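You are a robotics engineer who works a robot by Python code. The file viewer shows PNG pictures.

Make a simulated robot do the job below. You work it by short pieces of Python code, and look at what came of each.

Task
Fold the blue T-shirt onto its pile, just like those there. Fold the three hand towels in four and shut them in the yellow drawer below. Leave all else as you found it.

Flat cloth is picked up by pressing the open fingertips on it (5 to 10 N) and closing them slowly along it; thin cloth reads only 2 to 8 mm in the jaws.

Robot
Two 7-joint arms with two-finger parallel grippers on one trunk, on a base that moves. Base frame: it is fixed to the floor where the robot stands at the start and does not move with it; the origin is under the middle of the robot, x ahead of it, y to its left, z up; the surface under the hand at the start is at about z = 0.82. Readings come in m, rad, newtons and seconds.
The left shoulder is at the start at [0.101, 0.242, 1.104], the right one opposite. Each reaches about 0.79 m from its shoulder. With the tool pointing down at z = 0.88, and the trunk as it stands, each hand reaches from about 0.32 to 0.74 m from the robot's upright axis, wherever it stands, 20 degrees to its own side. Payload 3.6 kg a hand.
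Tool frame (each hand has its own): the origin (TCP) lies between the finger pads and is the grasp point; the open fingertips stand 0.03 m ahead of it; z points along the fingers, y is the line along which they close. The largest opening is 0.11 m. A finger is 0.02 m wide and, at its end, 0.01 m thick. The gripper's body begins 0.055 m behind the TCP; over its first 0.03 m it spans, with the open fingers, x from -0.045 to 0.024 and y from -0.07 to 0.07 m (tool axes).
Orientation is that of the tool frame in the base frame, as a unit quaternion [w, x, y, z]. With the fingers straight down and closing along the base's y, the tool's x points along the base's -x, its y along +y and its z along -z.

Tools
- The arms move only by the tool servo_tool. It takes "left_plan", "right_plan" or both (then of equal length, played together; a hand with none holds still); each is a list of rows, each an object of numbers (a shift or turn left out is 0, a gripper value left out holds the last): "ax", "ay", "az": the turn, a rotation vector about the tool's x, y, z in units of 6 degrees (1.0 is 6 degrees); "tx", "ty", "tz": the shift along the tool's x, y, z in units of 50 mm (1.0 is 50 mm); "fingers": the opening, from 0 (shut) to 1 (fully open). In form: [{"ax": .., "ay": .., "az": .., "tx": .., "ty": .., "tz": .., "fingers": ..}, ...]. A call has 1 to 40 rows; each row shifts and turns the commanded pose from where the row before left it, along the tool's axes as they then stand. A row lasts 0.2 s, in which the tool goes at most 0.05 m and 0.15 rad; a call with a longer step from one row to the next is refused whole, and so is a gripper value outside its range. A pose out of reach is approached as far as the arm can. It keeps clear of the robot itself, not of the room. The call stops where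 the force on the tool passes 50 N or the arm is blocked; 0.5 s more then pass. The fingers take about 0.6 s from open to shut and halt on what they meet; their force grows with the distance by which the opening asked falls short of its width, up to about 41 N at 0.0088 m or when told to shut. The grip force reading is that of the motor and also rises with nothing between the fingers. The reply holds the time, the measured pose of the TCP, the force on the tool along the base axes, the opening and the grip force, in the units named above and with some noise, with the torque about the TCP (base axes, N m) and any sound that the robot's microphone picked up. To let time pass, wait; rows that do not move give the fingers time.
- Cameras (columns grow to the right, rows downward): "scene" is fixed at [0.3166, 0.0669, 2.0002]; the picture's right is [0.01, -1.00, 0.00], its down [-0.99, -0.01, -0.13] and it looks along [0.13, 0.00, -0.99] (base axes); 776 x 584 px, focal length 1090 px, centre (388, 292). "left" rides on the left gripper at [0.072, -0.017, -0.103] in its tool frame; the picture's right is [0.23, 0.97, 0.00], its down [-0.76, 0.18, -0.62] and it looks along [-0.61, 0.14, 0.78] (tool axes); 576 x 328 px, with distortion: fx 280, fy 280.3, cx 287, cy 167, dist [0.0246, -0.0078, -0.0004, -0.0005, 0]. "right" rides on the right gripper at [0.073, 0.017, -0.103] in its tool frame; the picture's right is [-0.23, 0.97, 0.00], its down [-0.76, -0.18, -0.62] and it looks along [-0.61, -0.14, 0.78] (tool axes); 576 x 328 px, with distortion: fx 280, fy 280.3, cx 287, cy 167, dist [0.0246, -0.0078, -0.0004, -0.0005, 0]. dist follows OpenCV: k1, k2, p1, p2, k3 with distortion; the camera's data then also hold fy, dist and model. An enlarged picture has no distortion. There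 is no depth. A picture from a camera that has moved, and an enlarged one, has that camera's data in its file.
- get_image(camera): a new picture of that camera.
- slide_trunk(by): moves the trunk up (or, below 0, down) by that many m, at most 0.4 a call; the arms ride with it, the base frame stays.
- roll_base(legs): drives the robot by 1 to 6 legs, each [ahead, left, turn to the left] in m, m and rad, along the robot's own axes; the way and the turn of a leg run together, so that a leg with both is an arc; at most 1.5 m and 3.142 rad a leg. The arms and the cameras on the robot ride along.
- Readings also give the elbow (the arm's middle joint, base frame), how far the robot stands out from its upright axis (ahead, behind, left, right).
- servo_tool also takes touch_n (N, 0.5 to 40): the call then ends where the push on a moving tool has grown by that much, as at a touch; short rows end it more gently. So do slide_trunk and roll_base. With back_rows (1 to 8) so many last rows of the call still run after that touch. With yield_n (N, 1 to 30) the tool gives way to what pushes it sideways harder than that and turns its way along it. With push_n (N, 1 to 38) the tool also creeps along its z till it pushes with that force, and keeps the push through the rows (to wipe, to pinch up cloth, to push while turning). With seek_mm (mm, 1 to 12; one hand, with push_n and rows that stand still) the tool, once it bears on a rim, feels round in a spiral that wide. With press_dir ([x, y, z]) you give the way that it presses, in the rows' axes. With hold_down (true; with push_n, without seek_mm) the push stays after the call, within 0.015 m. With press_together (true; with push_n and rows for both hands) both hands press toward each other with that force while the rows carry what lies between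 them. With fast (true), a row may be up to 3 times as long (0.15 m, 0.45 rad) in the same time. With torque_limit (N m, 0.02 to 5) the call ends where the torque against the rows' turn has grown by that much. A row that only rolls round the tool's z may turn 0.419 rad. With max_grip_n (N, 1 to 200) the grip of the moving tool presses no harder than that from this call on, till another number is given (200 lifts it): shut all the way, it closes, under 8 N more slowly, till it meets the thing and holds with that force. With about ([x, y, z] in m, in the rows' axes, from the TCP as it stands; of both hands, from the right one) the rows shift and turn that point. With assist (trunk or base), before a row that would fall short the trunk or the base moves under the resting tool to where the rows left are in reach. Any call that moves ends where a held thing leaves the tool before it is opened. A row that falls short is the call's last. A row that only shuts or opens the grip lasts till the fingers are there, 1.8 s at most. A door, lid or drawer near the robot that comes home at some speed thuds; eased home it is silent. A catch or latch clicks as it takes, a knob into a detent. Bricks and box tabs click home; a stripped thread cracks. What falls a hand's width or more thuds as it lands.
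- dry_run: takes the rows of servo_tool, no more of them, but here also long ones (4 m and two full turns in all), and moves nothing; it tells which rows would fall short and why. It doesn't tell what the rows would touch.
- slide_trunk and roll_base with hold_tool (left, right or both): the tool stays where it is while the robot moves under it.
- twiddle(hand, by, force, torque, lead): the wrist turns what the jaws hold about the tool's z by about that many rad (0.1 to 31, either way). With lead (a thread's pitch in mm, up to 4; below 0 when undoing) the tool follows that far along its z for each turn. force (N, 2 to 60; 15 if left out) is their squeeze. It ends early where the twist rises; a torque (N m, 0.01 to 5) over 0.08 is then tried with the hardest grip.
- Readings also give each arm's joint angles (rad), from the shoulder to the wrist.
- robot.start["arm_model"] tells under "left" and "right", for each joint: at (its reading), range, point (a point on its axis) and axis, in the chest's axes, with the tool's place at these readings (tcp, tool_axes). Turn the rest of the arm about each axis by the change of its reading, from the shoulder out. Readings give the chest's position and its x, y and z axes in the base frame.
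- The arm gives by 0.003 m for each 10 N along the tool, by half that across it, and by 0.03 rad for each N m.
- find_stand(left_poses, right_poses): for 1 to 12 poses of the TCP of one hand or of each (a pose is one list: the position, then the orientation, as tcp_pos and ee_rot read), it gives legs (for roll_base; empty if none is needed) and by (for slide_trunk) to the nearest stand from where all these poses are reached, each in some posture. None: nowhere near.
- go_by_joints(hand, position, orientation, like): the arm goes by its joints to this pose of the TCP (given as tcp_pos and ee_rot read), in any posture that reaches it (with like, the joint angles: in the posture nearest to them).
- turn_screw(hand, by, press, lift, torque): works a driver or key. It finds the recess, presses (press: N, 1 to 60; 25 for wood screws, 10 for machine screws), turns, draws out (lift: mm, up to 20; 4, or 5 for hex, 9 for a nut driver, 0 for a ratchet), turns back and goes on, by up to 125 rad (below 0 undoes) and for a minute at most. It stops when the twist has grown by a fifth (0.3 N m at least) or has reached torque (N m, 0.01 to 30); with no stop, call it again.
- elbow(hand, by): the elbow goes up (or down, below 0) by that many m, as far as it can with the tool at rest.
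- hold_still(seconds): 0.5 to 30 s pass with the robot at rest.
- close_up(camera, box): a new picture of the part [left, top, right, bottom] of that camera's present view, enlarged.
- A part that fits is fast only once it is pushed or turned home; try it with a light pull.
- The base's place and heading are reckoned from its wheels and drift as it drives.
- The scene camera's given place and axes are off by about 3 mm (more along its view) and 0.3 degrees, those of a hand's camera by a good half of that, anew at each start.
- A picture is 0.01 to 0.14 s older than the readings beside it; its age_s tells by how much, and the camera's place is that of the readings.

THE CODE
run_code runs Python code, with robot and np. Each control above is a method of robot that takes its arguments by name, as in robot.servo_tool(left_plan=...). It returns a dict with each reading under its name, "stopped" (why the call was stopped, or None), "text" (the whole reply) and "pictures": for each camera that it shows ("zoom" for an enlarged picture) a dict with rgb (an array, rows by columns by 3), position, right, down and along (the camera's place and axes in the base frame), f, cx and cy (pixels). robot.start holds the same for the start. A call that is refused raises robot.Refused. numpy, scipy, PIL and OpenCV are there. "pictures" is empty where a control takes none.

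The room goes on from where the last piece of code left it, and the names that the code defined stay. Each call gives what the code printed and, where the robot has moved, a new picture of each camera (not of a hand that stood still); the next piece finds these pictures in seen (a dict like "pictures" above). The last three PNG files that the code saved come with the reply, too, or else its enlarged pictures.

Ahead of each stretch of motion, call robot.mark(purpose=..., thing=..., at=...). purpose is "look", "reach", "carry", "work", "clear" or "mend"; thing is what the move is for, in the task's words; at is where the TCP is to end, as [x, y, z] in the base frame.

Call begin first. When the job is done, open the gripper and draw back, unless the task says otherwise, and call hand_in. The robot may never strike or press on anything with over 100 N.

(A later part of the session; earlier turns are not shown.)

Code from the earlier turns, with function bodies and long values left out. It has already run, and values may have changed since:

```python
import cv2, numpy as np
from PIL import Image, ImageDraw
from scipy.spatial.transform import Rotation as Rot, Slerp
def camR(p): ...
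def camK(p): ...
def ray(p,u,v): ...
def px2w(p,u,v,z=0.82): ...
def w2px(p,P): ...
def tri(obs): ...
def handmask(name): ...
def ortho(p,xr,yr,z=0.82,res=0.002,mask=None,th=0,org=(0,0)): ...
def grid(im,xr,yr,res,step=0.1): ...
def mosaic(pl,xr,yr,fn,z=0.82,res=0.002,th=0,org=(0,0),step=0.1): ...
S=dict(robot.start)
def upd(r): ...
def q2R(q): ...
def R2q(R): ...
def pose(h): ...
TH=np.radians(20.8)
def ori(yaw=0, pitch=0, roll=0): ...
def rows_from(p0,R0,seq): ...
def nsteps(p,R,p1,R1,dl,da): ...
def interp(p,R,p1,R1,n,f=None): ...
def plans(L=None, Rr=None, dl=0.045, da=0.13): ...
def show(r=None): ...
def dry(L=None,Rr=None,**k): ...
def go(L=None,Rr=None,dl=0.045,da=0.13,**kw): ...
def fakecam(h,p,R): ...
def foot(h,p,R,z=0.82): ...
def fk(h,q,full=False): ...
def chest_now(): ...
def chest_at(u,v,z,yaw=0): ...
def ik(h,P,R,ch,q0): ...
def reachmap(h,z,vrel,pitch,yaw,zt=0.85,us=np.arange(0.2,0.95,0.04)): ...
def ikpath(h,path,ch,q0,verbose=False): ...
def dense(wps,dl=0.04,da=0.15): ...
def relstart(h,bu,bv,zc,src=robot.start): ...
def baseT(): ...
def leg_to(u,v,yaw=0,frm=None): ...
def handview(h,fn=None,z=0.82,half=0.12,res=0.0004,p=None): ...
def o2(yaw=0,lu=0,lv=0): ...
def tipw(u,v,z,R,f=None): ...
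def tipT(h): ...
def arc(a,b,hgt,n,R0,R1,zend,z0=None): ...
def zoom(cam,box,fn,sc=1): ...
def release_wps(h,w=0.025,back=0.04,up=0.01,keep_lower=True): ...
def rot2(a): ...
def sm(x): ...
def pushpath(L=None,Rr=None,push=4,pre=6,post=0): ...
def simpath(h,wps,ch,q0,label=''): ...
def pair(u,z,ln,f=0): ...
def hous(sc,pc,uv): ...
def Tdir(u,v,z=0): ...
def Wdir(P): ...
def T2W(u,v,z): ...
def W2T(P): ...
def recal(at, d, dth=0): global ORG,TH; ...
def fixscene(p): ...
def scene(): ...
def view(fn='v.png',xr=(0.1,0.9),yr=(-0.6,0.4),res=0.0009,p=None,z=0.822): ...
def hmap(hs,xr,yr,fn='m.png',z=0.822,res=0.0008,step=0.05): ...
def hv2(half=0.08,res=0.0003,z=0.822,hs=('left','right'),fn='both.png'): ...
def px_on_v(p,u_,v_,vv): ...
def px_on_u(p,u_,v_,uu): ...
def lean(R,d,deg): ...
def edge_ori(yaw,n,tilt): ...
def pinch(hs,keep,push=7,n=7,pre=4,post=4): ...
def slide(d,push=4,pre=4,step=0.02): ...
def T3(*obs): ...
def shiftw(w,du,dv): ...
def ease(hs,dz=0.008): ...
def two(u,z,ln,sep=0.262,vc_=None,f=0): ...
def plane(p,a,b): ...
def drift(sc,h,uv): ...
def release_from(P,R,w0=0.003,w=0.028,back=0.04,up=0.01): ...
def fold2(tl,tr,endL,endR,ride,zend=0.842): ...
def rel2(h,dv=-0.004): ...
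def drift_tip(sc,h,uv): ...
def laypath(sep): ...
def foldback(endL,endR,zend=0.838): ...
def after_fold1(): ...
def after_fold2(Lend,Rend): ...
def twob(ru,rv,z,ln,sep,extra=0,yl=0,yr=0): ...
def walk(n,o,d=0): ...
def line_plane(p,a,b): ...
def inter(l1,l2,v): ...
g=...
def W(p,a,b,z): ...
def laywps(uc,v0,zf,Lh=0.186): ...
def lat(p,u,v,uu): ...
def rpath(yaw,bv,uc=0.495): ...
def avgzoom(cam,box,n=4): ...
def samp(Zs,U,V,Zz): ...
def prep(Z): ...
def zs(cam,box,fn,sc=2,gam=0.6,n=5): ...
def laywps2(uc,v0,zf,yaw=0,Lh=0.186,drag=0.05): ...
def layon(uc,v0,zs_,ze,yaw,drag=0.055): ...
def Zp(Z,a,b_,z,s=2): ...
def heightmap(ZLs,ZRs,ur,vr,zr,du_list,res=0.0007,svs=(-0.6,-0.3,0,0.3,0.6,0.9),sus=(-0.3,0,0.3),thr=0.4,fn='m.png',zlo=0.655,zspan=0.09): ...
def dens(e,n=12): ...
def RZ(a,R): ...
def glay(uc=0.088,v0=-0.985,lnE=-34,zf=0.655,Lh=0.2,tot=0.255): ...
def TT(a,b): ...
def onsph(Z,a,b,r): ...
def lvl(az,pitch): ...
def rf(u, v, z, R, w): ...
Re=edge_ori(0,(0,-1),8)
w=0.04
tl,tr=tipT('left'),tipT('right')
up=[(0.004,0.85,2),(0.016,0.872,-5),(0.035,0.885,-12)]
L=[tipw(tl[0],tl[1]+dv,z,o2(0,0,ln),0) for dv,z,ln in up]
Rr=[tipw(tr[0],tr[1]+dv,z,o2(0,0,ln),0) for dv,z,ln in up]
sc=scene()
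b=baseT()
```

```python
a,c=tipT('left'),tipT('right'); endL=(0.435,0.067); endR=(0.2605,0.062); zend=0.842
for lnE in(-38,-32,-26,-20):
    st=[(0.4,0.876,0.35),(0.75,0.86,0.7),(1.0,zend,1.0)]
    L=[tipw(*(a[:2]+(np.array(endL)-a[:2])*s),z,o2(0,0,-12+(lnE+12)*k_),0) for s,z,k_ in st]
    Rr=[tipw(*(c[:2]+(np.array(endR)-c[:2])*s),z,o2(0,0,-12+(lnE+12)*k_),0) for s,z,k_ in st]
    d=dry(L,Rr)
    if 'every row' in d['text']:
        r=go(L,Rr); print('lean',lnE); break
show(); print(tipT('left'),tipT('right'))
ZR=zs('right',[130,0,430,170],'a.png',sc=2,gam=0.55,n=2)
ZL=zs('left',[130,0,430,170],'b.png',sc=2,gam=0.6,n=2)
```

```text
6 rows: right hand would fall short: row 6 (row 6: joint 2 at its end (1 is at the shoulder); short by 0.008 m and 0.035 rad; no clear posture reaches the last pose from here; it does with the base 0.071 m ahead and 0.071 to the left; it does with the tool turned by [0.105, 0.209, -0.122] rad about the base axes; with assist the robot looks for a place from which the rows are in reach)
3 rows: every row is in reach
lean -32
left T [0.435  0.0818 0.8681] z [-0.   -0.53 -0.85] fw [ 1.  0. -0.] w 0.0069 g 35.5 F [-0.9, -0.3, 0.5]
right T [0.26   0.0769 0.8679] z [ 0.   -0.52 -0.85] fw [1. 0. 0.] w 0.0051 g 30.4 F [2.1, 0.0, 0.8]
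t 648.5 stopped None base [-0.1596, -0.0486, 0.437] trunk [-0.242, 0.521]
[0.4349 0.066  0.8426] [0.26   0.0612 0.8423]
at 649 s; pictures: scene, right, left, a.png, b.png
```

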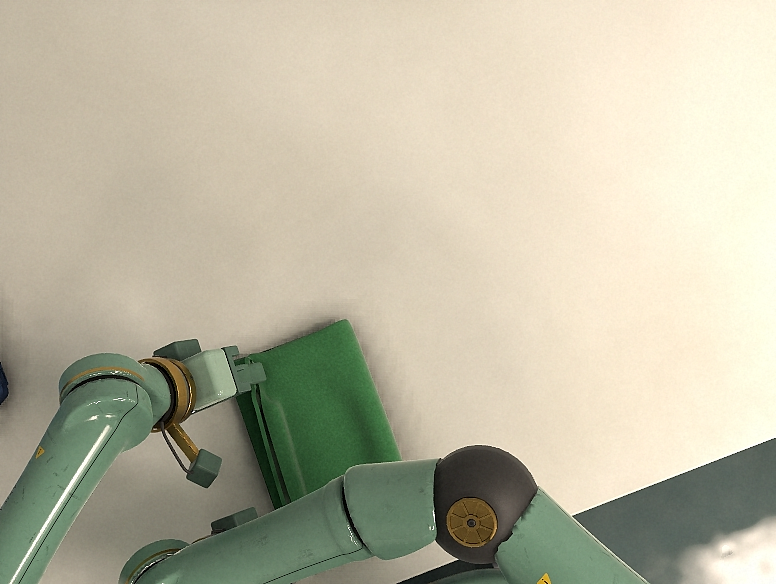

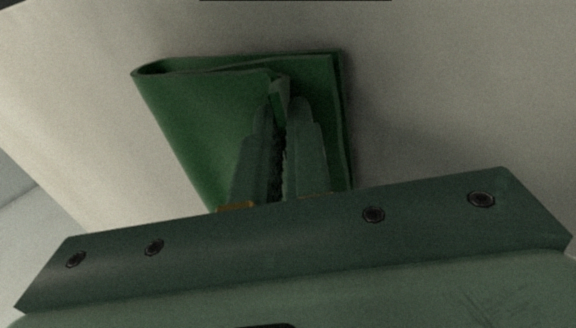

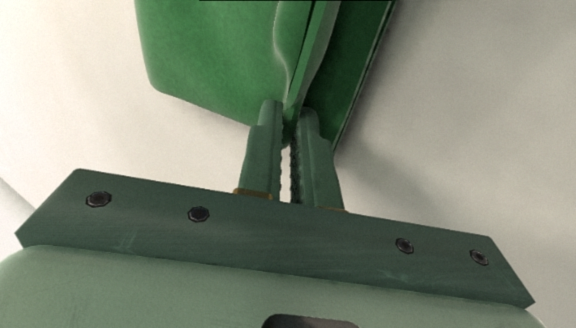

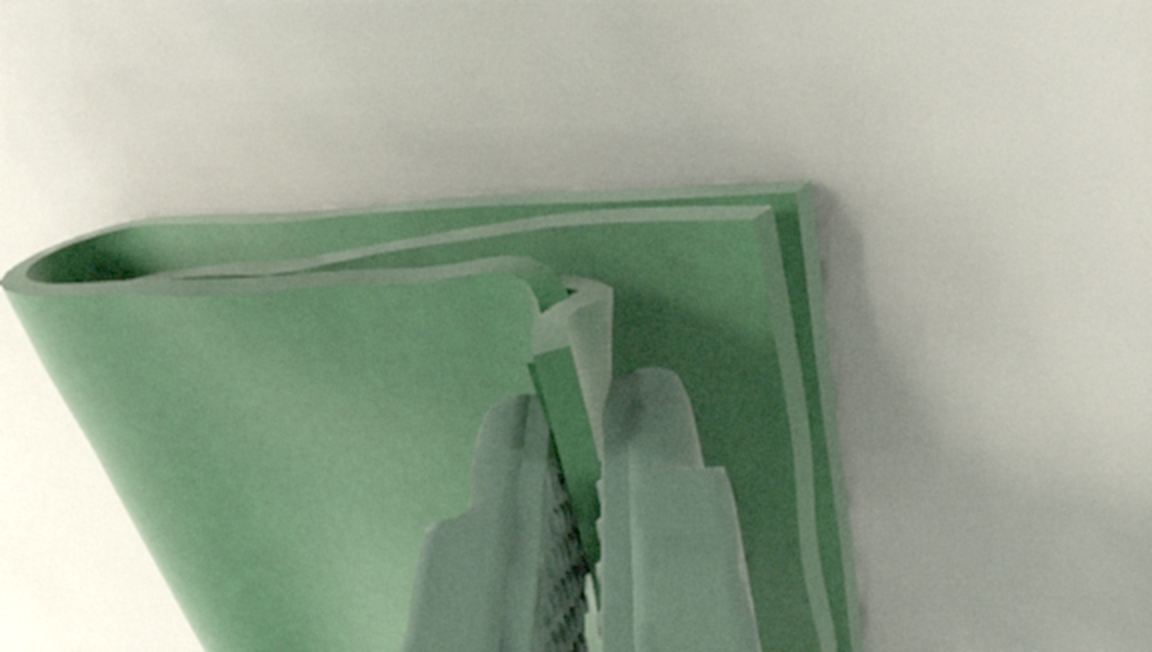

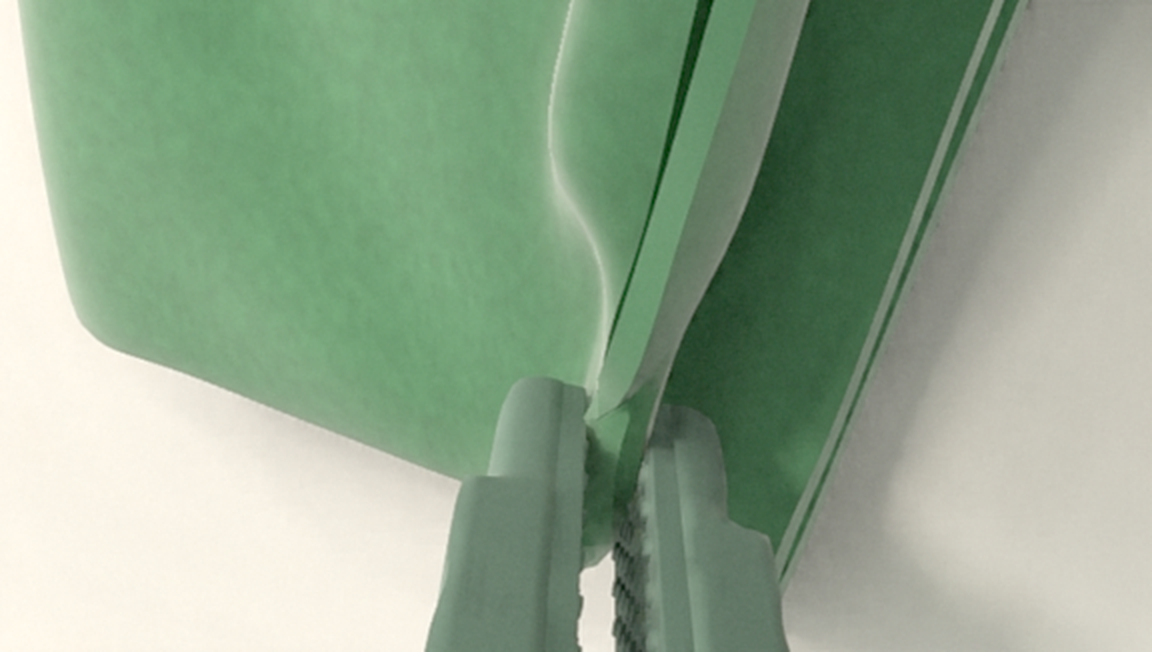

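```python
b=baseT()
Lend=(T2W(0.52,0.14,1.0),o2(-60,8),0.3); Rend=(T2W(0.33,-0.22,1.02),o2(60,22),0.45)
L,Rr=after_fold2(Lend,Rend)
if L:
    robot.mark(purpose='clear',thing='green hand towel',at=[float(x) for x in Rend[0]])
    r=go(L,Rr); show()
    p=view('v.png',xr=(0.12,0.6),yr=(-0.25,0.25),res=0.0005)
```

```text
18 rows: every row is in reach
left T [0.5202 0.1414 0.9994] z [ 0.14 -0.01 -0.99] fw [ 0.5  -0.87  0.07] w 0.0329 g 0.1 F [0.3, 0.3, -0.1]
right T [ 0.3297 -0.2187  1.0218] z [ 0.38 -0.01 -0.93] fw [0.46 0.87 0.18] w 0.049 g 0.1 F [0.3, -0.3, 0.2]
t 652.8 stopped None base [-0.1596, -0.0485, 0.437] trunk [-0.242, 0.521]
at 653 s; pictures: scene, right, left, v.png
```

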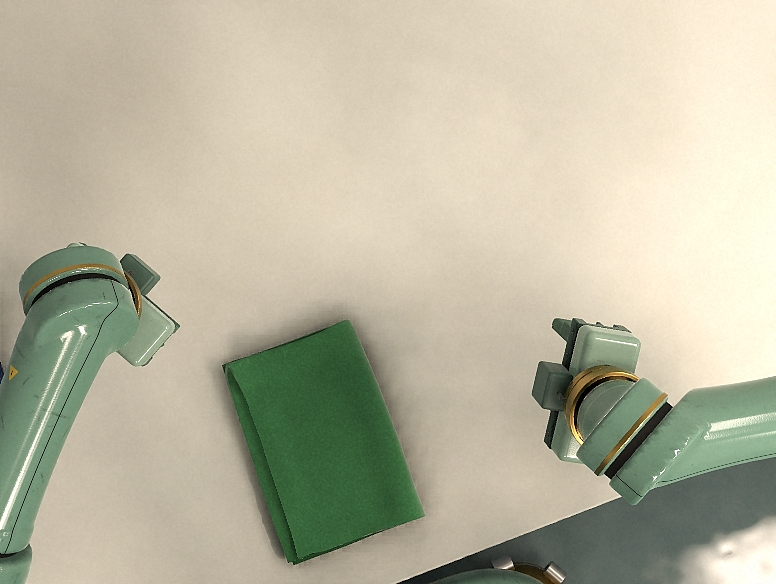

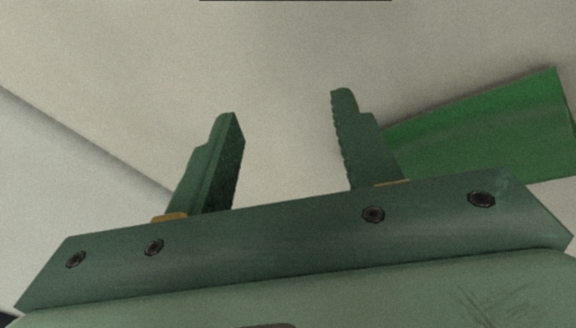

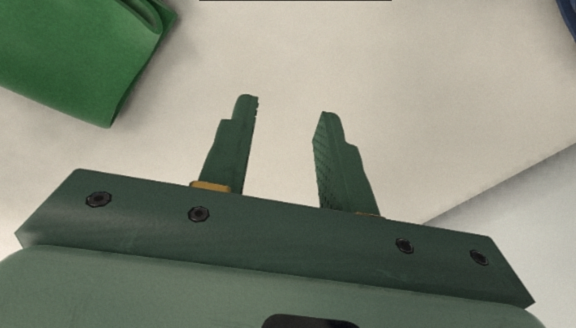

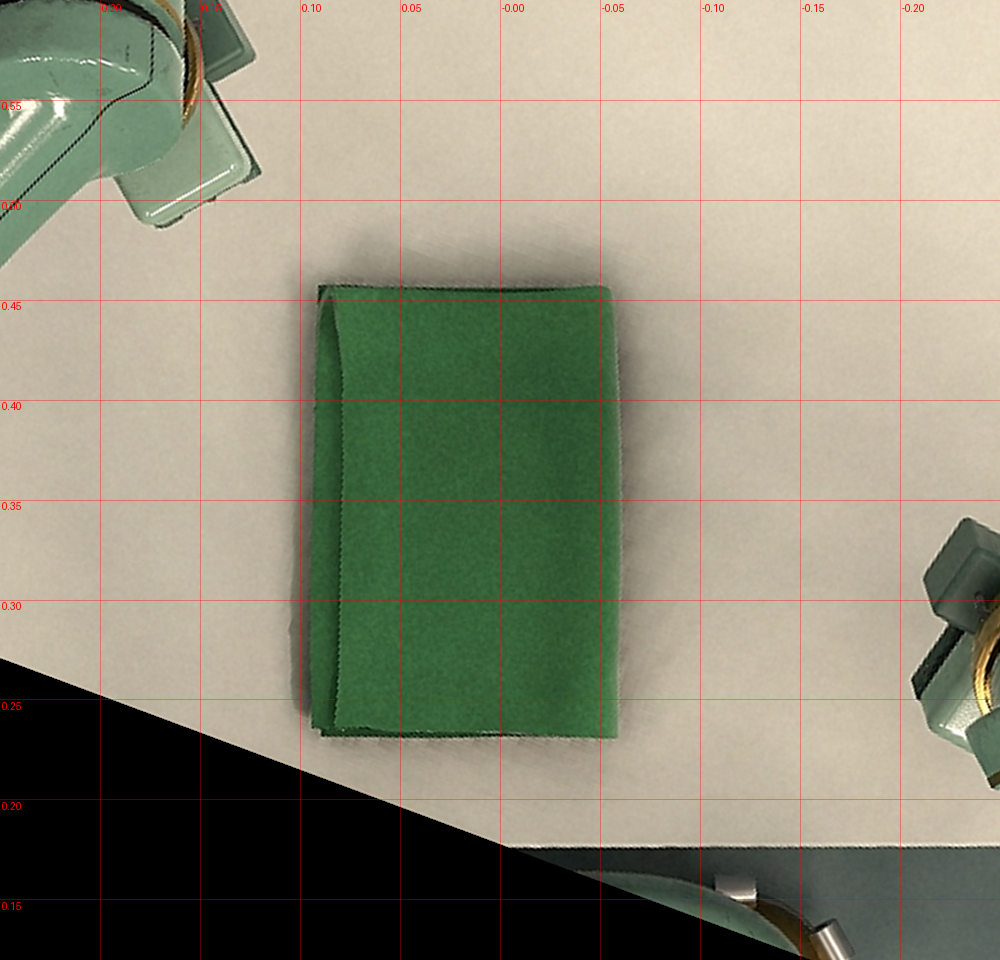

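```python
b=baseT(); print(b)
def virt(wps,ub,vb): 
    s=Tdir(b[0]-ub,b[1]-vb); return [(w[0]+s,w[1],w[2] if len(w)>2 else None) for w in wps]
for ub,vb in[(-0.39,0.05),(-0.42,0.05),(-0.42,0.12),(-0.45,0.05),(-0.39,0.15)]:
  for lu in(90,80):
    Rr=[tipw(0.13,-0.08,0.93,o2(85,55),0.45),tipw(0.15,0.0,0.86,o2(90,lu-5),0.45),tipw(0.17,0.016,0.838,o2(90,lu),0.45)]
    L=[tipw(0.30,0.07,0.93,o2(-80,14),0.0),tipw(0.31,0.016,0.835,o2(-90,14),0.0),tipw(0.21,0.016,0.835,o2(-90,14),0.0)]
    t=robot.dry_run(**plans(virt(L,ub,vb),virt(Rr,ub,vb)))['text']; print(ub,vb,lu,t[:330])
```

```text
[-0.1251 -0.0034 -0.3617]
-0.39 0.05 90 left hand would fall short: row 10, 11 (row 10: joint 2 at its end (1 is at the shoulder); short by 0.022 m and 0.035 rad; another posture of the arm reaches the last pose; with assist the robot looks for a place from which the rows are in reach)
-0.39 0.05 80 left hand would fall short: row 8, 9 (row 8: the arm is stretched; short by 0.008 m and 0.017 rad; another posture of the arm reaches the last pose; with assist the robot looks for a place from which the rows are in reach)
-0.42 0.05 90 left hand would fall short: row 6, 7, 8, 9, 10, 11 (row 6: the arm is stretched; short by 0.015 m and 0.035 rad; another posture of the arm reaches the last pose; with assist the robot looks for a place from which the rows are in reach)
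-0.42 0.05 80 left hand would fall short: row 6, 7, 8, 9 (row 6: the arm is stretched; short by 0.015 m and 0.035 rad; another posture of the arm reaches the last pose; with assist the robot looks for a place from which the rows are in reach)
-0.42 0.12 90 left hand would fall short: row 5, 6, 7, 8, 9, 10, 11 (row 5: the arm is stretched; short by 0.029 m and 0.052 rad; another posture of the arm reaches the last pose; with assist the robot looks for a place from which the rows are in reach)
-0.42 0.12 80 left hand would fall short: row 5, 6, 7, 8, 9 (row 5: the arm is stretched; short by 0.029 m and 0.052 rad; another posture of the arm reaches the last pose; with assist the robot looks for a place from which the rows are in reach)
-0.45 0.05 90 left hand would fall short: row 5, 6, 7, 8, 9, 10, 11 (row 5: the arm is stretched; short by 0.027 m and 0.052 rad; another posture of the arm reaches the last pose; with assist the robot looks for a place from which the rows are in reach)
-0.45 0.05 80 left hand would fall short: row 5, 6, 7, 8, 9 (row 5: the arm is stretched; short by 0.027 m and 0.052 rad; another posture of the arm reaches the last pose; with assist the robot looks for a place from which the rows are in reach)
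-0.39 0.15 90 left hand would fall short: row 5, 6, 7, 8, 9, 10, 11 (row 5: joint 2 at its end (1 is at the shoulder); short by 0.009 m and 0.017 rad; another posture of the arm reaches the last pose; with assist the robot looks for a place from which the rows are in reach)
-0.39 0.15 80 left hand would fall short: row 5, 6, 7, 8, 9 (row 5: joint 2 at its end (1 is at the shoulder); short by 0.009 m and 0.017 rad; another posture of the arm reaches the last pose; with assist the robot looks for a place from which the rows are in reach)
at 653 s; pictures: scene
```

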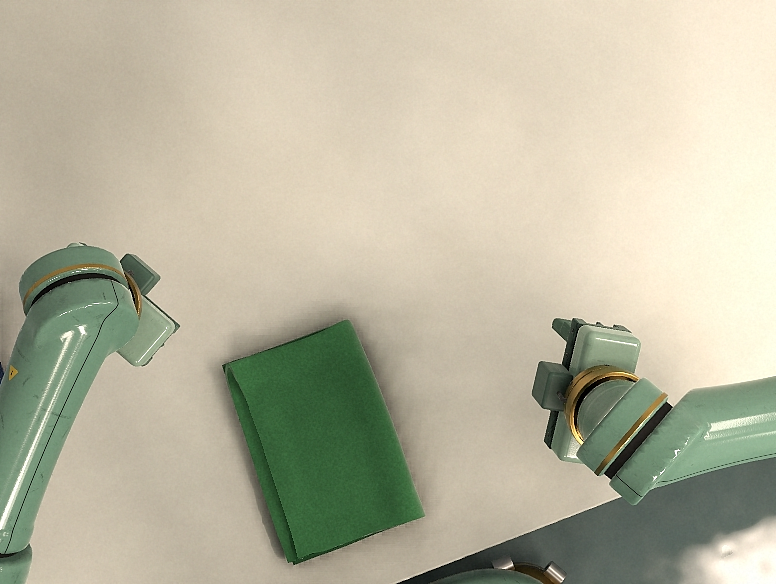

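```python
for ub,vb in[(-0.33,0.0),(-0.35,0.0),(-0.37,0.0),(-0.35,-0.04),(-0.35,0.03),(-0.37,-0.04)]:
  for lu,ll in[(86,0),(86,10)]:
    Rr=[tipw(0.13,-0.08,0.93,o2(85,55),0.45),tipw(0.15,0.0,0.86,o2(90,lu-5),0.45),tipw(0.17,0.016,0.838,o2(90,lu),0.45)]
    L=[tipw(0.30,0.07,0.93,o2(-80,ll),0.0),tipw(0.32,0.018,0.835,o2(-90,ll),0.0),tipw(0.215,0.018,0.835,o2(-90,ll),0.0)]
    t1=robot.dry_run(**plans(virt(L,ub,vb),None))['text']; t2=robot.dry_run(**plans(None,virt(Rr,ub,vb)))['text']; print(ub,vb,lu,ll,'|',t1[:105],'|',t2[:115])
```

```text
-0.33 0.0 86 0 | every row is in reach | every row is in reach
-0.33 0.0 86 10 | every row is in reach | every row is in reach
-0.35 0.0 86 0 | left hand would fall short: row 5, 6 (row 5: the arm is stretched; short by 0.004 m and 0.0 rad; another  | every row is in reach
-0.35 0.0 86 10 | every row is in reach | every row is in reach
-0.37 0.0 86 0 | left hand would fall short: row 4, 5, 6 (row 4: the arm is stretched; short by 0.022 m and 0.035 rad; ano | every row is in reach
-0.37 0.0 86 10 | every row is in reach | every row is in reach
-0.35 -0.04 86 0 | left hand would fall short: row 6 (row 6: the arm is stretched; short by 0.007 m and 0.017 rad; another p | every row is in reach
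-0.35 -0.04 86 10 | every row is in reach | every row is in reach
-0.35 0.03 86 0 | left hand would fall short: row 5, 6 (row 5: the arm is stretched; short by 0.031 m and 0.052 rad; anothe | every row is in reach
-0.35 0.03 86 10 | every row is in reach | every row is in reach
-0.37 -0.04 86 0 | left hand would fall short: row 5, 6 (row 5: the arm is stretched; short by 0.022 m and 0.035 rad; anothe | every row is in reach
-0.37 -0.04 86 10 | every row is in reach | every row is in reach
at 653 s; pictures: scene
```

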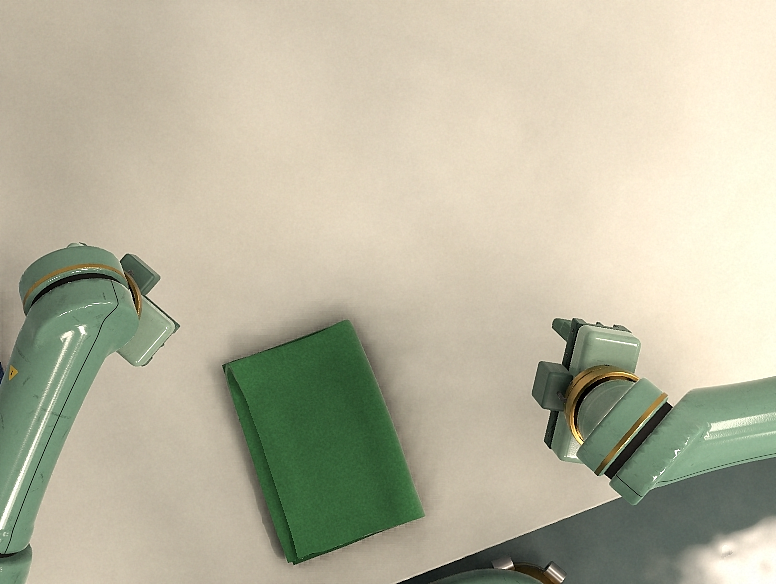

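```python
ub,vb=-0.325,-0.003
wR=0.046; wL=0.04
Rr=[tipw(0.135,-0.09,0.93,o2(85,55),wR/0.11),tipw(0.145,-0.005,0.865,o2(90,80),wR/0.11),tipw(0.156,0.016,0.84,o2(90,87),wR/0.11)]
L=[tipw(0.325,0.09,0.93,o2(-78,4),wL/0.11),tipw(0.33,0.03,0.885,o2(-90,0),wL/0.11),tipw(0.33,0.018,0.86,o2(-90,0),wL/0.11)]
t=robot.dry_run(**plans(virt(L+[tipw(0.33,0.018,0.83,o2(-90,0))],ub,vb),virt(Rr+[tipw(0.17,0.016,0.837,o2(90,87))],ub,vb)))['text']; print(t)
if 'every row' in t:
    robot.mark(purpose='reach',thing='green hand towel',at=[float(x) for x in T2W(0.14,0.016,0.838)])
    r=upd(robot.roll_base(legs=[leg_to(ub,vb,0)])); print(baseT())
    d=dry(L,Rr)
    if 'every row' in d['text']:
        r=go(L,Rr); show(); print(tipT('left'),tipT('right'))
        ZR=zs('right',[100,0,460,204],'a.png',sc=2,gam=0.55,n=2)
        hmap(['left'],(0.1,0.5),(-0.15,0.15),'m.png',z=0.8205,res=0.0005,step=0.02)
```

```text
right hand would fall short: row 9, 10 (row 9: the arm would meet the robot's body; short by 0.023 m and 0.087 rad; another posture of the arm reaches the last pose; with assist the robot looks for a place from which the rows are in reach)
at 653 s; pictures: scene
```

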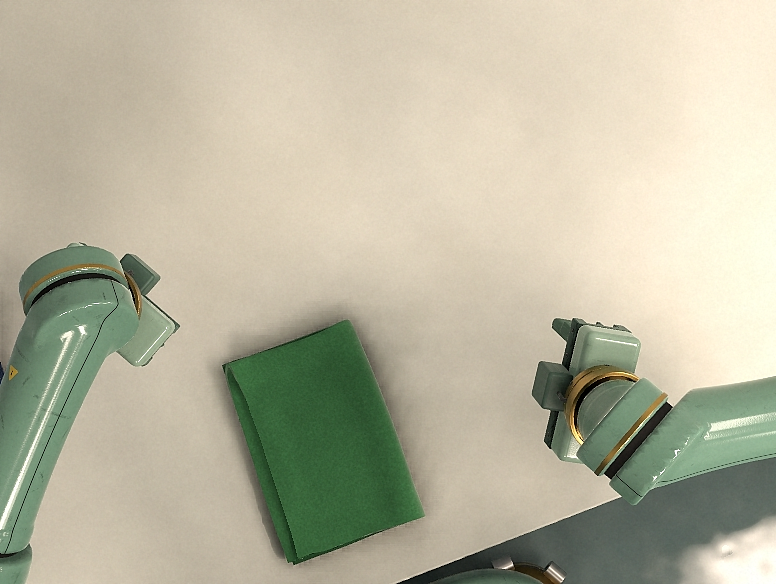

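```python
ub,vb=-0.355,0.0
wR=0.046; wL=0.018
Rr=[tipw(0.135,-0.09,0.93,o2(85,55),wR/0.11),tipw(0.147,-0.005,0.865,o2(90,79),wR/0.11),tipw(0.158,0.016,0.84,o2(90,86),wR/0.11)]
L=[tipw(0.32,0.09,0.93,o2(-78,9),wL/0.11),tipw(0.325,0.03,0.885,o2(-90,9),wL/0.11),tipw(0.325,0.018,0.86,o2(-90,9),wL/0.11)]
t=robot.dry_run(**plans(virt(L+[tipw(0.325,0.018,0.83,o2(-90,9))],ub,vb),virt(Rr+[tipw(0.17,0.016,0.837,o2(90,86))],ub,vb)))['text']; print(t)
if 'every row' in t:
    robot.mark(purpose='reach',thing='green hand towel',at=[float(x) for x in T2W(0.14,0.016,0.838)])
    r=upd(robot.roll_base(legs=[leg_to(ub,vb,0)])); print(baseT())
    d=dry(L,Rr)
    if 'every row' in d['text']:
        r=go(L,Rr); show(); print(tipT('left'),tipT('right'))
        ZR=zs('right',[100,0,460,204],'a.png',sc=2,gam=0.55,n=2)
        hmap(['left'],(0.1,0.5),(-0.15,0.15),'m.png',z=0.8205,res=0.0005,step=0.02)
```

```text
every row is in reach
[-0.3522 -0.0016  0.4404]
11 rows: every row is in reach
left T [0.32   0.0185 0.8901] z [ 0.16 -0.   -0.99] fw [-0. -1. -0.] w 0.0179 g 0.1 F [0.1, 0.2, -0.2]
right T [0.1276 0.0165 0.8415] z [ 1.    0.   -0.06] fw [-0.  1. -0.] w 0.046 g 0.1 F [-0.2, 0.0, 0.1]
t 657.7 stopped None base [-0.3653, -0.1443, 0.451] trunk [-0.242, 0.521]
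[0.3248 0.0185 0.8605] [0.1575 0.0166 0.8396]
at 658 s; pictures: scene, right, left, a.png, m.png
```

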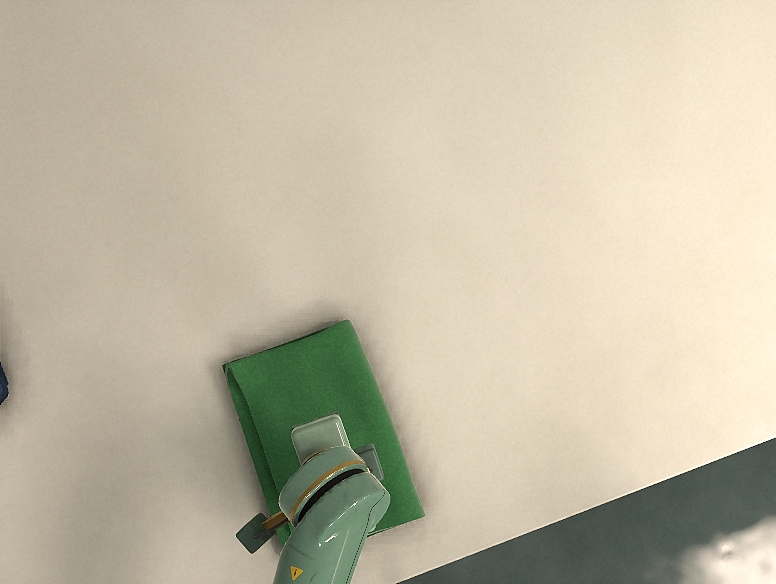

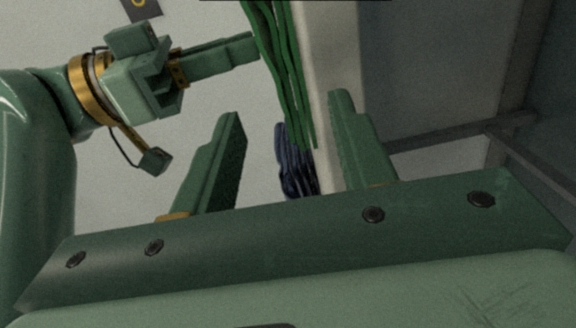

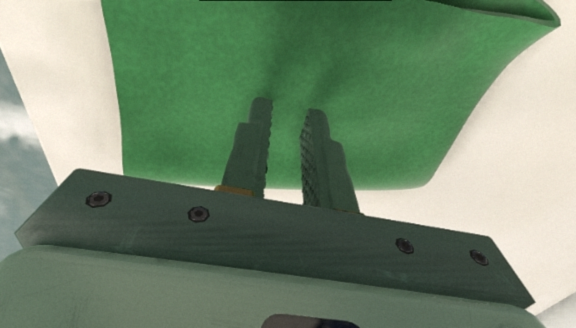

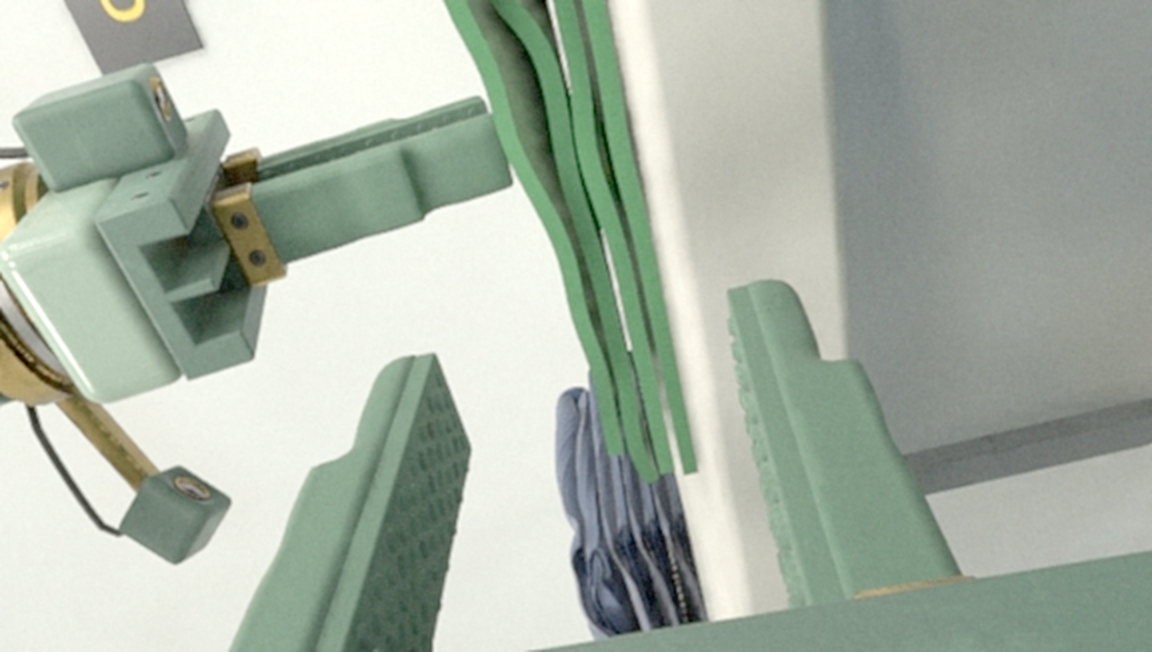

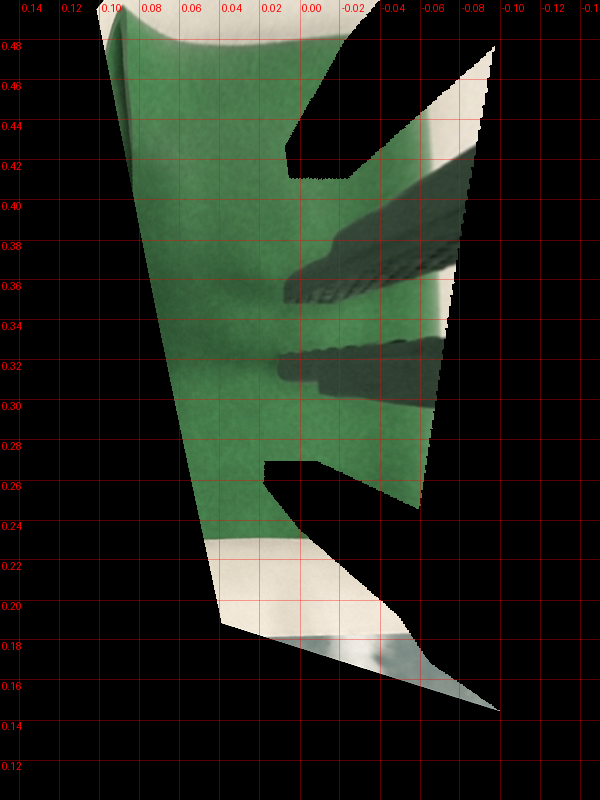

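```python
def onu(Z,a,b_,u):
    o=W2T(np.array(Z['position'])); d=ray(Z,a/2,b_/2); d=Rot.from_euler('z',-TH).apply(d); return (o+d*(u-o[0])/d[0]).round(4)
print('cam',W2T(np.array(ZR['position'])))
for u in(0.177,0.182):
    print(u,'top edge',onu(ZR,652,60,u),onu(ZR,700,330,u),onu(ZR,748,590,u),'bottom',onu(ZR,823,30,u),onu(ZR,843,330,u))
print('lower fingertip',onu(ZR,730,290,0.156),'upper',onu(ZR,435,355,0.159))
print('stack',onu(ZR,632,150,0.236),onu(ZR,510,150,0.236),onu(ZR,695,470,0.236),onu(ZR,610,455,0.24))
```

```text
cam [ 0.0233 -0.0556  0.8318]
0.177 top edge [ 0.177  -0.0244  0.8203] [0.177  0.0219 0.8201] [0.177  0.0887 0.8194] bottom [ 0.177  -0.0223  0.794 ] [0.177  0.0287 0.794 ]
0.182 top edge [ 0.182  -0.0234  0.82  ] [0.182  0.0244 0.8197] [0.182  0.0933 0.819 ] bottom [ 0.182  -0.0212  0.7928] [0.182  0.0315 0.7927]
lower fingertip [0.156  0.0058 0.8161] upper [0.159  0.0061 0.8644]
stack [0.236  0.0044 0.8238] [ 0.236  -0.0022  0.8503] [0.236  0.094  0.8238] [0.24   0.0852 0.8464]
at 658 s; pictures: none, as the robot has not moved
```

```python
Rl=o2(-90,10)
L=[tipw(0.338,0.018,0.85,Rl),tipw(0.341,0.018,0.8365,Rl)]
Rr=[tipw(0.168,0.016,0.8392,o2(90,86)),tipw(0.1745,0.016,0.8388,o2(90,86))]
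d=dry(L+[tipw(0.341,0.018,0.828,Rl)],Rr)
if 'every row' in d['text']:
    r=go(L,Rr,dl=0.02); print(tipT('left'),tipT('right'),S['left_ft_force'],S['right_ft_force'])
    robot.mark(purpose='carry',thing='green hand towel',at=[float(x) for x in T2W(0.226,0.018,0.86)])
    P,R=pose('left')
    r=pushpath([(P+Tdir(-x,0),R) for x in(0.008,0.025,0.045,0.065,0.08,0.093,0.104,0.111)],None,push=4,pre=6); show(); print(tipT('left'),tipT('right'))
    ZR=zs('right',[100,0,460,204],'a.png',sc=2,gam=0.55,n=2)
    p=view('v.png',xr=(0.1,0.5),yr=(-0.2,0.2),res=0.0005)
```

```text
3 rows: left hand would fall short: row 1, 2 (row 1: the arm is stretched; short by 0.008 m and 0.0 rad; the last pose is in reach with the trunk moved by -0.15 m; with assist the robot looks for a place from which the rows are in reach)
at 658 s; pictures: scene
```

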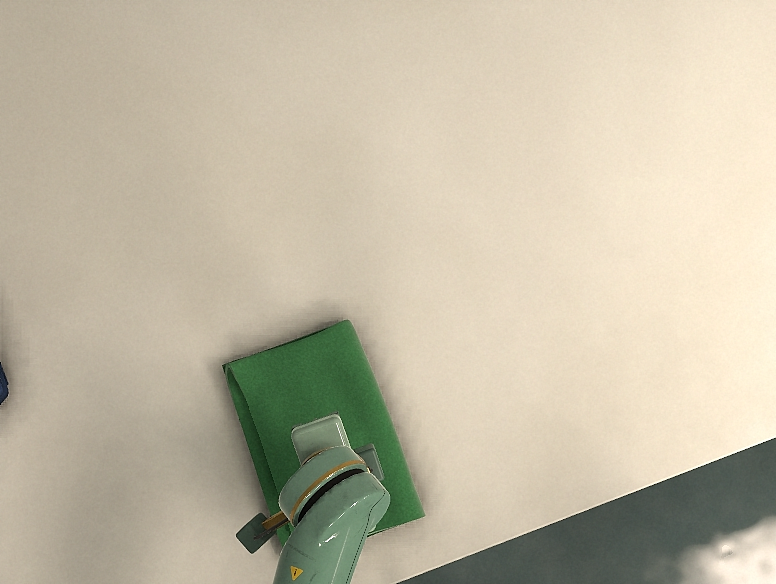

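```python
Rl=o2(-90,15)
L=[tipw(0.331,0.018,0.852,o2(-90,13)),tipw(0.335,0.018,0.84,Rl)]
Rr=[tipw(0.168,0.016,0.8392,o2(90,86)),tipw(0.1745,0.016,0.8388,o2(90,86))]
d=dry(L+[tipw(0.338,0.018,0.83,Rl)],Rr)
if 'every row' in d['text']:
    r=go(L,Rr,dl=0.02); print(tipT('left'),tipT('right'),S['left_ft_force'],S['right_ft_force'])
    robot.mark(purpose='carry',thing='green hand towel',at=[float(x) for x in T2W(0.222,0.018,0.86)])
    t=tipT('left')
    r=pushpath([tipw(t[0]-x,t[1],t[2],o2(-90,15-7*x/0.11)) for x in(0.008,0.025,0.045,0.065,0.08,0.093,0.104,0.111)],None,push=4,pre=7); show(); print(tipT('left'),tipT('right'))
    ZR=zs('right',[100,0,460,204],'a.png',sc=2,gam=0.55,n=2)
    p=view('v.png',xr=(0.1,0.5),yr=(-0.2,0.2),res=0.0005)
```

```text
3 rows: every row is in reach
[0.3347 0.0174 0.841 ] [0.1751 0.0148 0.8395] [-0.6, 0.1, 3.5] [-0.2, 0.1, 0.4]
left T [0.2222 0.0174 0.8662] z [ 0.15 -0.   -0.99] fw [ 0. -1.  0.] w 0.0175 g 0.1 F [2.7, 1.5, 8.2]
right T [0.1451 0.015  0.8413] z [ 1.   -0.01 -0.07] fw [0.01 1.   0.  ] w 0.046 g 0.1 F [-0.1, -0.2, 0.4]
t 661.8 stopped None base [-0.3653, -0.1443, 0.451] trunk [-0.242, 0.521]
[0.2267 0.0173 0.8365] [0.175  0.0148 0.8391]
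at 662 s; pictures: scene, right, left, a.png, v.png
```

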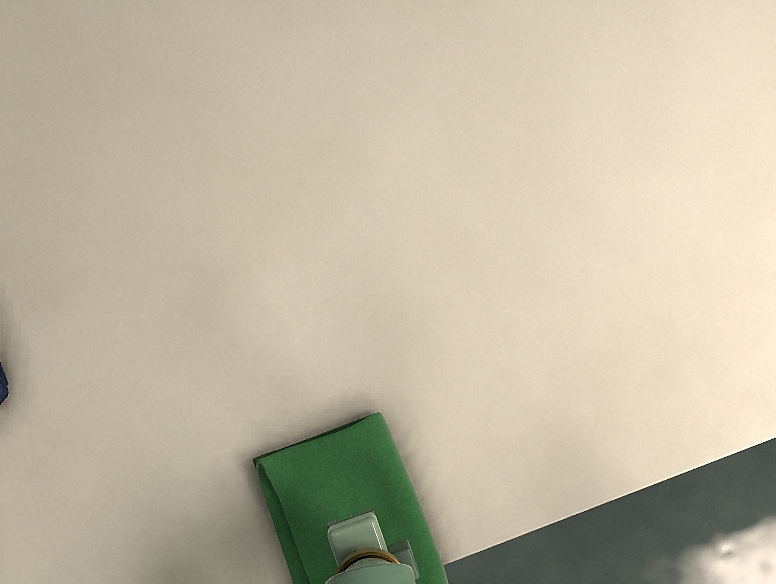

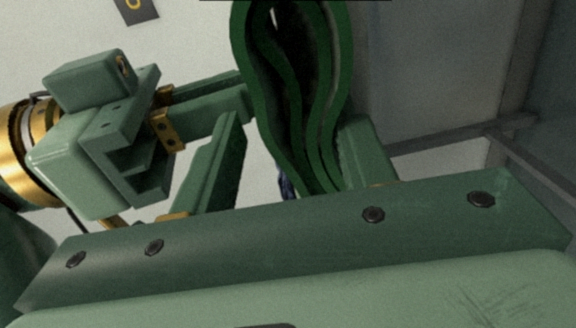

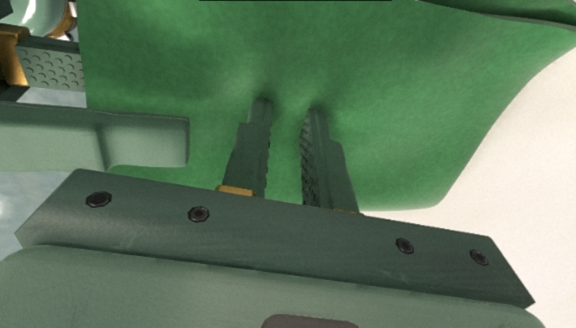

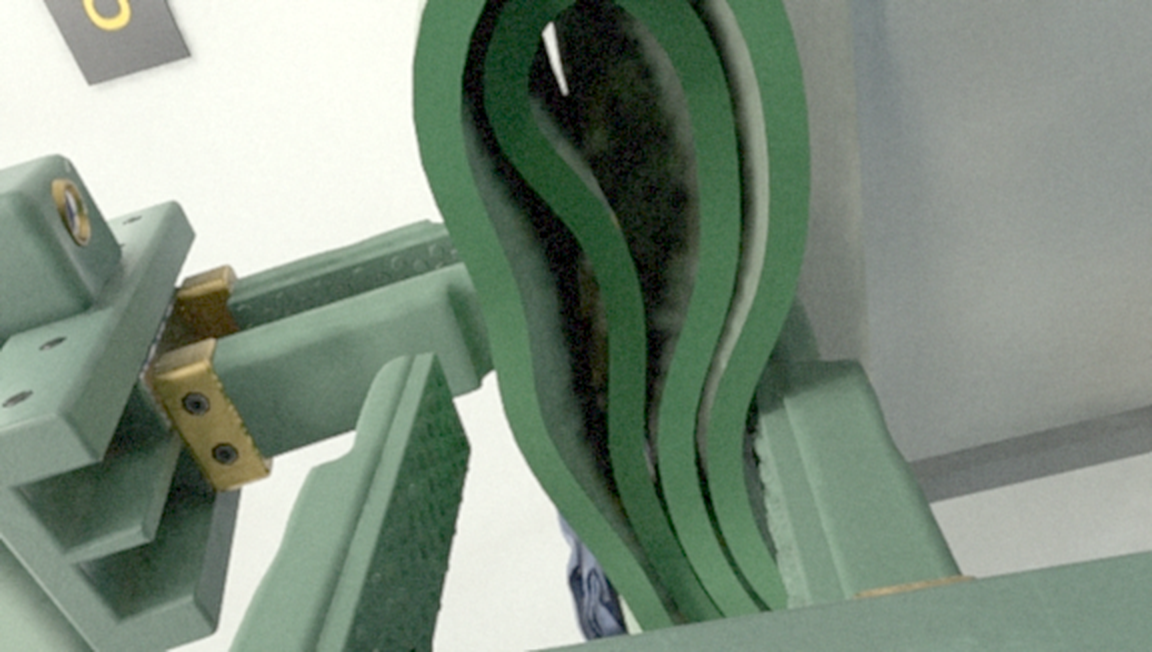

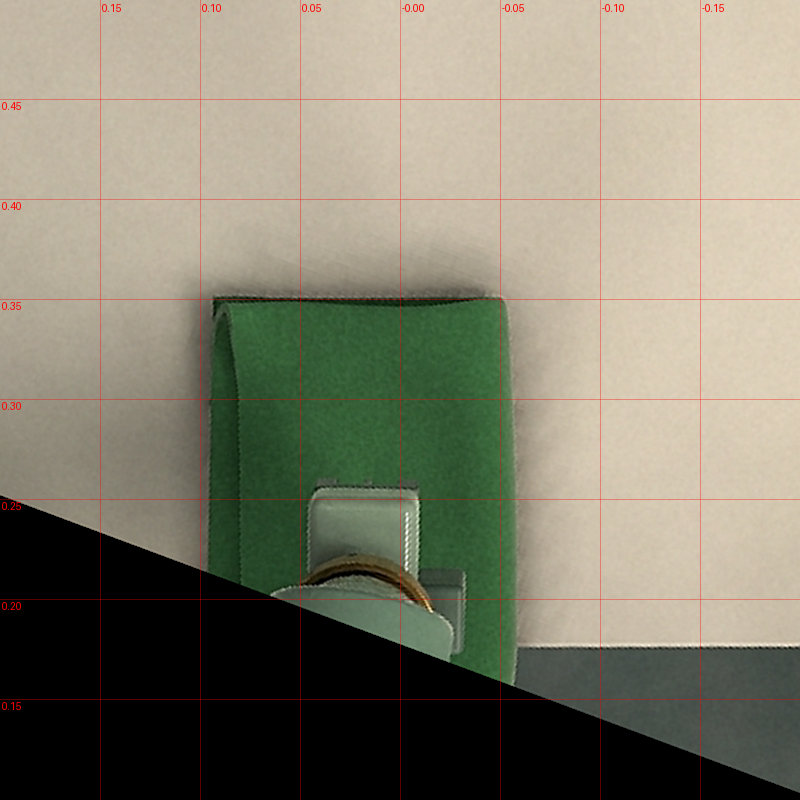

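```python
t=tipT('right'); tl=tipT('left'); Rg=pose('right')[1]; Rl=pose('left')[1]
robot.mark(purpose='reach',thing='green hand towel',at=[float(x) for x in T2W(0.145,0.015,0.83)])
Rr=[tipw(t[0],t[1],z,Rg,f) for z,f in[(0.8375,0.33),(0.834,0.24),(0.8305,0.15),(0.8285,0.0),(0.8285,0.0),(0.8285,0.0),(0.8285,0.0)]]
L=[tipw(tl[0]+du,tl[1],z,Rl) for du,z in[(0,0.8375),(0,0.8385),(0,0.84),(0,0.842),(0.002,0.85),(0.006,0.868),(0.012,0.895)]]
r=go(L,Rr); show()
ZR=zs('right',[100,0,460,204],'a.png',sc=2,gam=0.55,n=2)
```

```text
left T [0.2342 0.0176 0.9205] z [ 0.14  0.   -0.99] fw [ 0. -1. -0.] w 0.0179 g 0.1 F [0.3, 0.5, -0.2]
right T [0.145  0.0154 0.8314] z [ 1.   -0.01 -0.07] fw [0.01 1.   0.  ] w 0.0099 g 41.3 F [0.1, -0.3, 2.2]
t 663.9 stopped None base [-0.3653, -0.1443, 0.451] trunk [-0.242, 0.521]
at 664 s; pictures: scene, right, left, a.png
```

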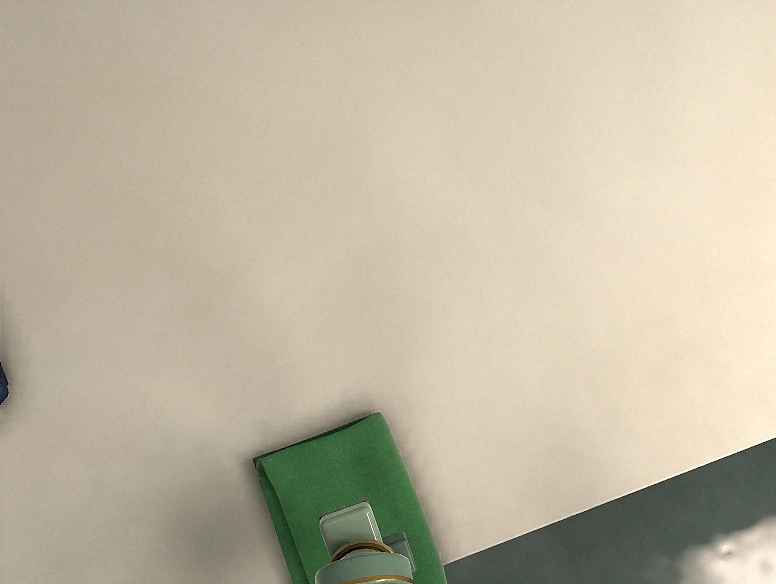

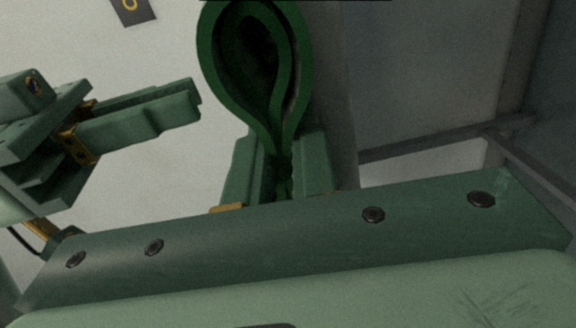

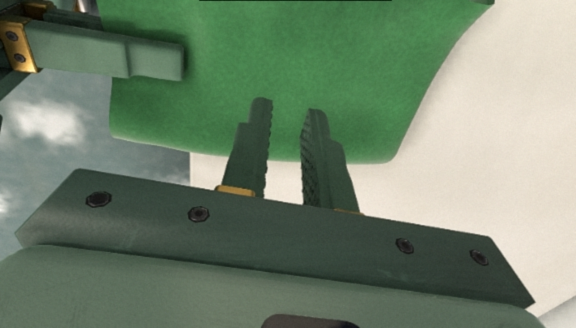

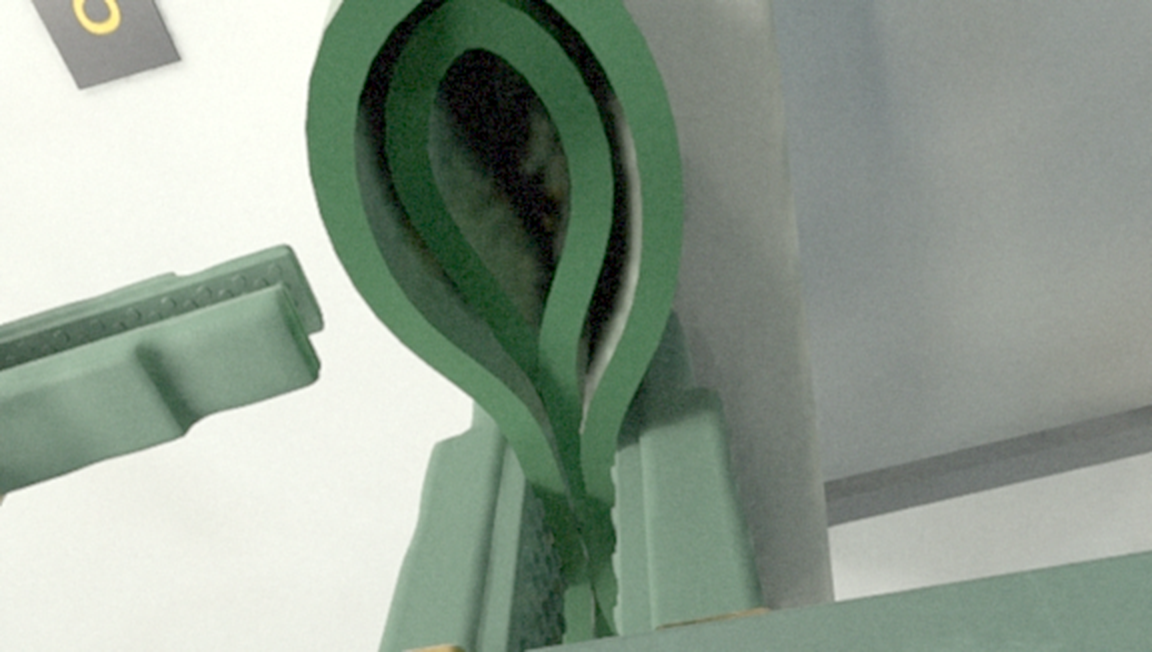

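```python
Rr=[tipw(0.176,0.015,0.842,o2(90,80),0),tipw(0.18,0.012,0.885,o2(90,62),0),tipw(0.19,0.005,0.945,o2(90,40),0),tipw(0.198,0.0,1.01,o2(88,18),0),tipw(0.197,-0.03,1.045,o2(55,7),0),tipw(0.20,-0.11,1.05,o2(0,0,-4),0)]
L=[tipw(0.238,0.075,0.925,o2(-90,7),0.2),tipw(0.228,0.155,0.965,o2(-90,5),0.25),tipw(0.21,0.21,0.995,o2(-90,3,-3),0.3),tipw(0.195,0.23,1.01,o2(-90,1,-6),0.35),tipw(0.19,0.23,1.015,o2(-90,0,-9),0.4),tipw(0.185,0.21,1.015,o2(-90,0,-12),0.45)]
d=dry(L,Rr,dl=0.035)
if 'every row' in d['text']:
    robot.mark(purpose='carry',thing='green hand towel',at=[float(x) for x in T2W(0.093,-0.72,0.73)])
    r=go(L,Rr,dl=0.035); show()
    for h in('left','right'):
        p=robot.get_image(camera=h)['pictures'][h]
        Image.fromarray(g(p['rgb'])).resize((1152,656),Image.LANCZOS).save(h+'_now.png')
```

```text
24 rows: every row is in reach
left T [0.1861 0.2159 1.0436] z [-0.   -0.2  -0.98] fw [-0.   -0.98  0.2 ] w 0.0499 g 0.1 F [0.3, 0.4, 0.0]
right T [ 0.2008 -0.1082  1.0786] z [-0.01 -0.07 -1.  ] fw [ 1.    0.   -0.01] w 0.0097 g 40.9 F [0.2, -0.2, 0.1]
t 669.2 stopped None base [-0.3653, -0.1443, 0.451] trunk [-0.242, 0.521]
at 670 s; pictures: scene, right, left, left_now.png, right_now.png
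```

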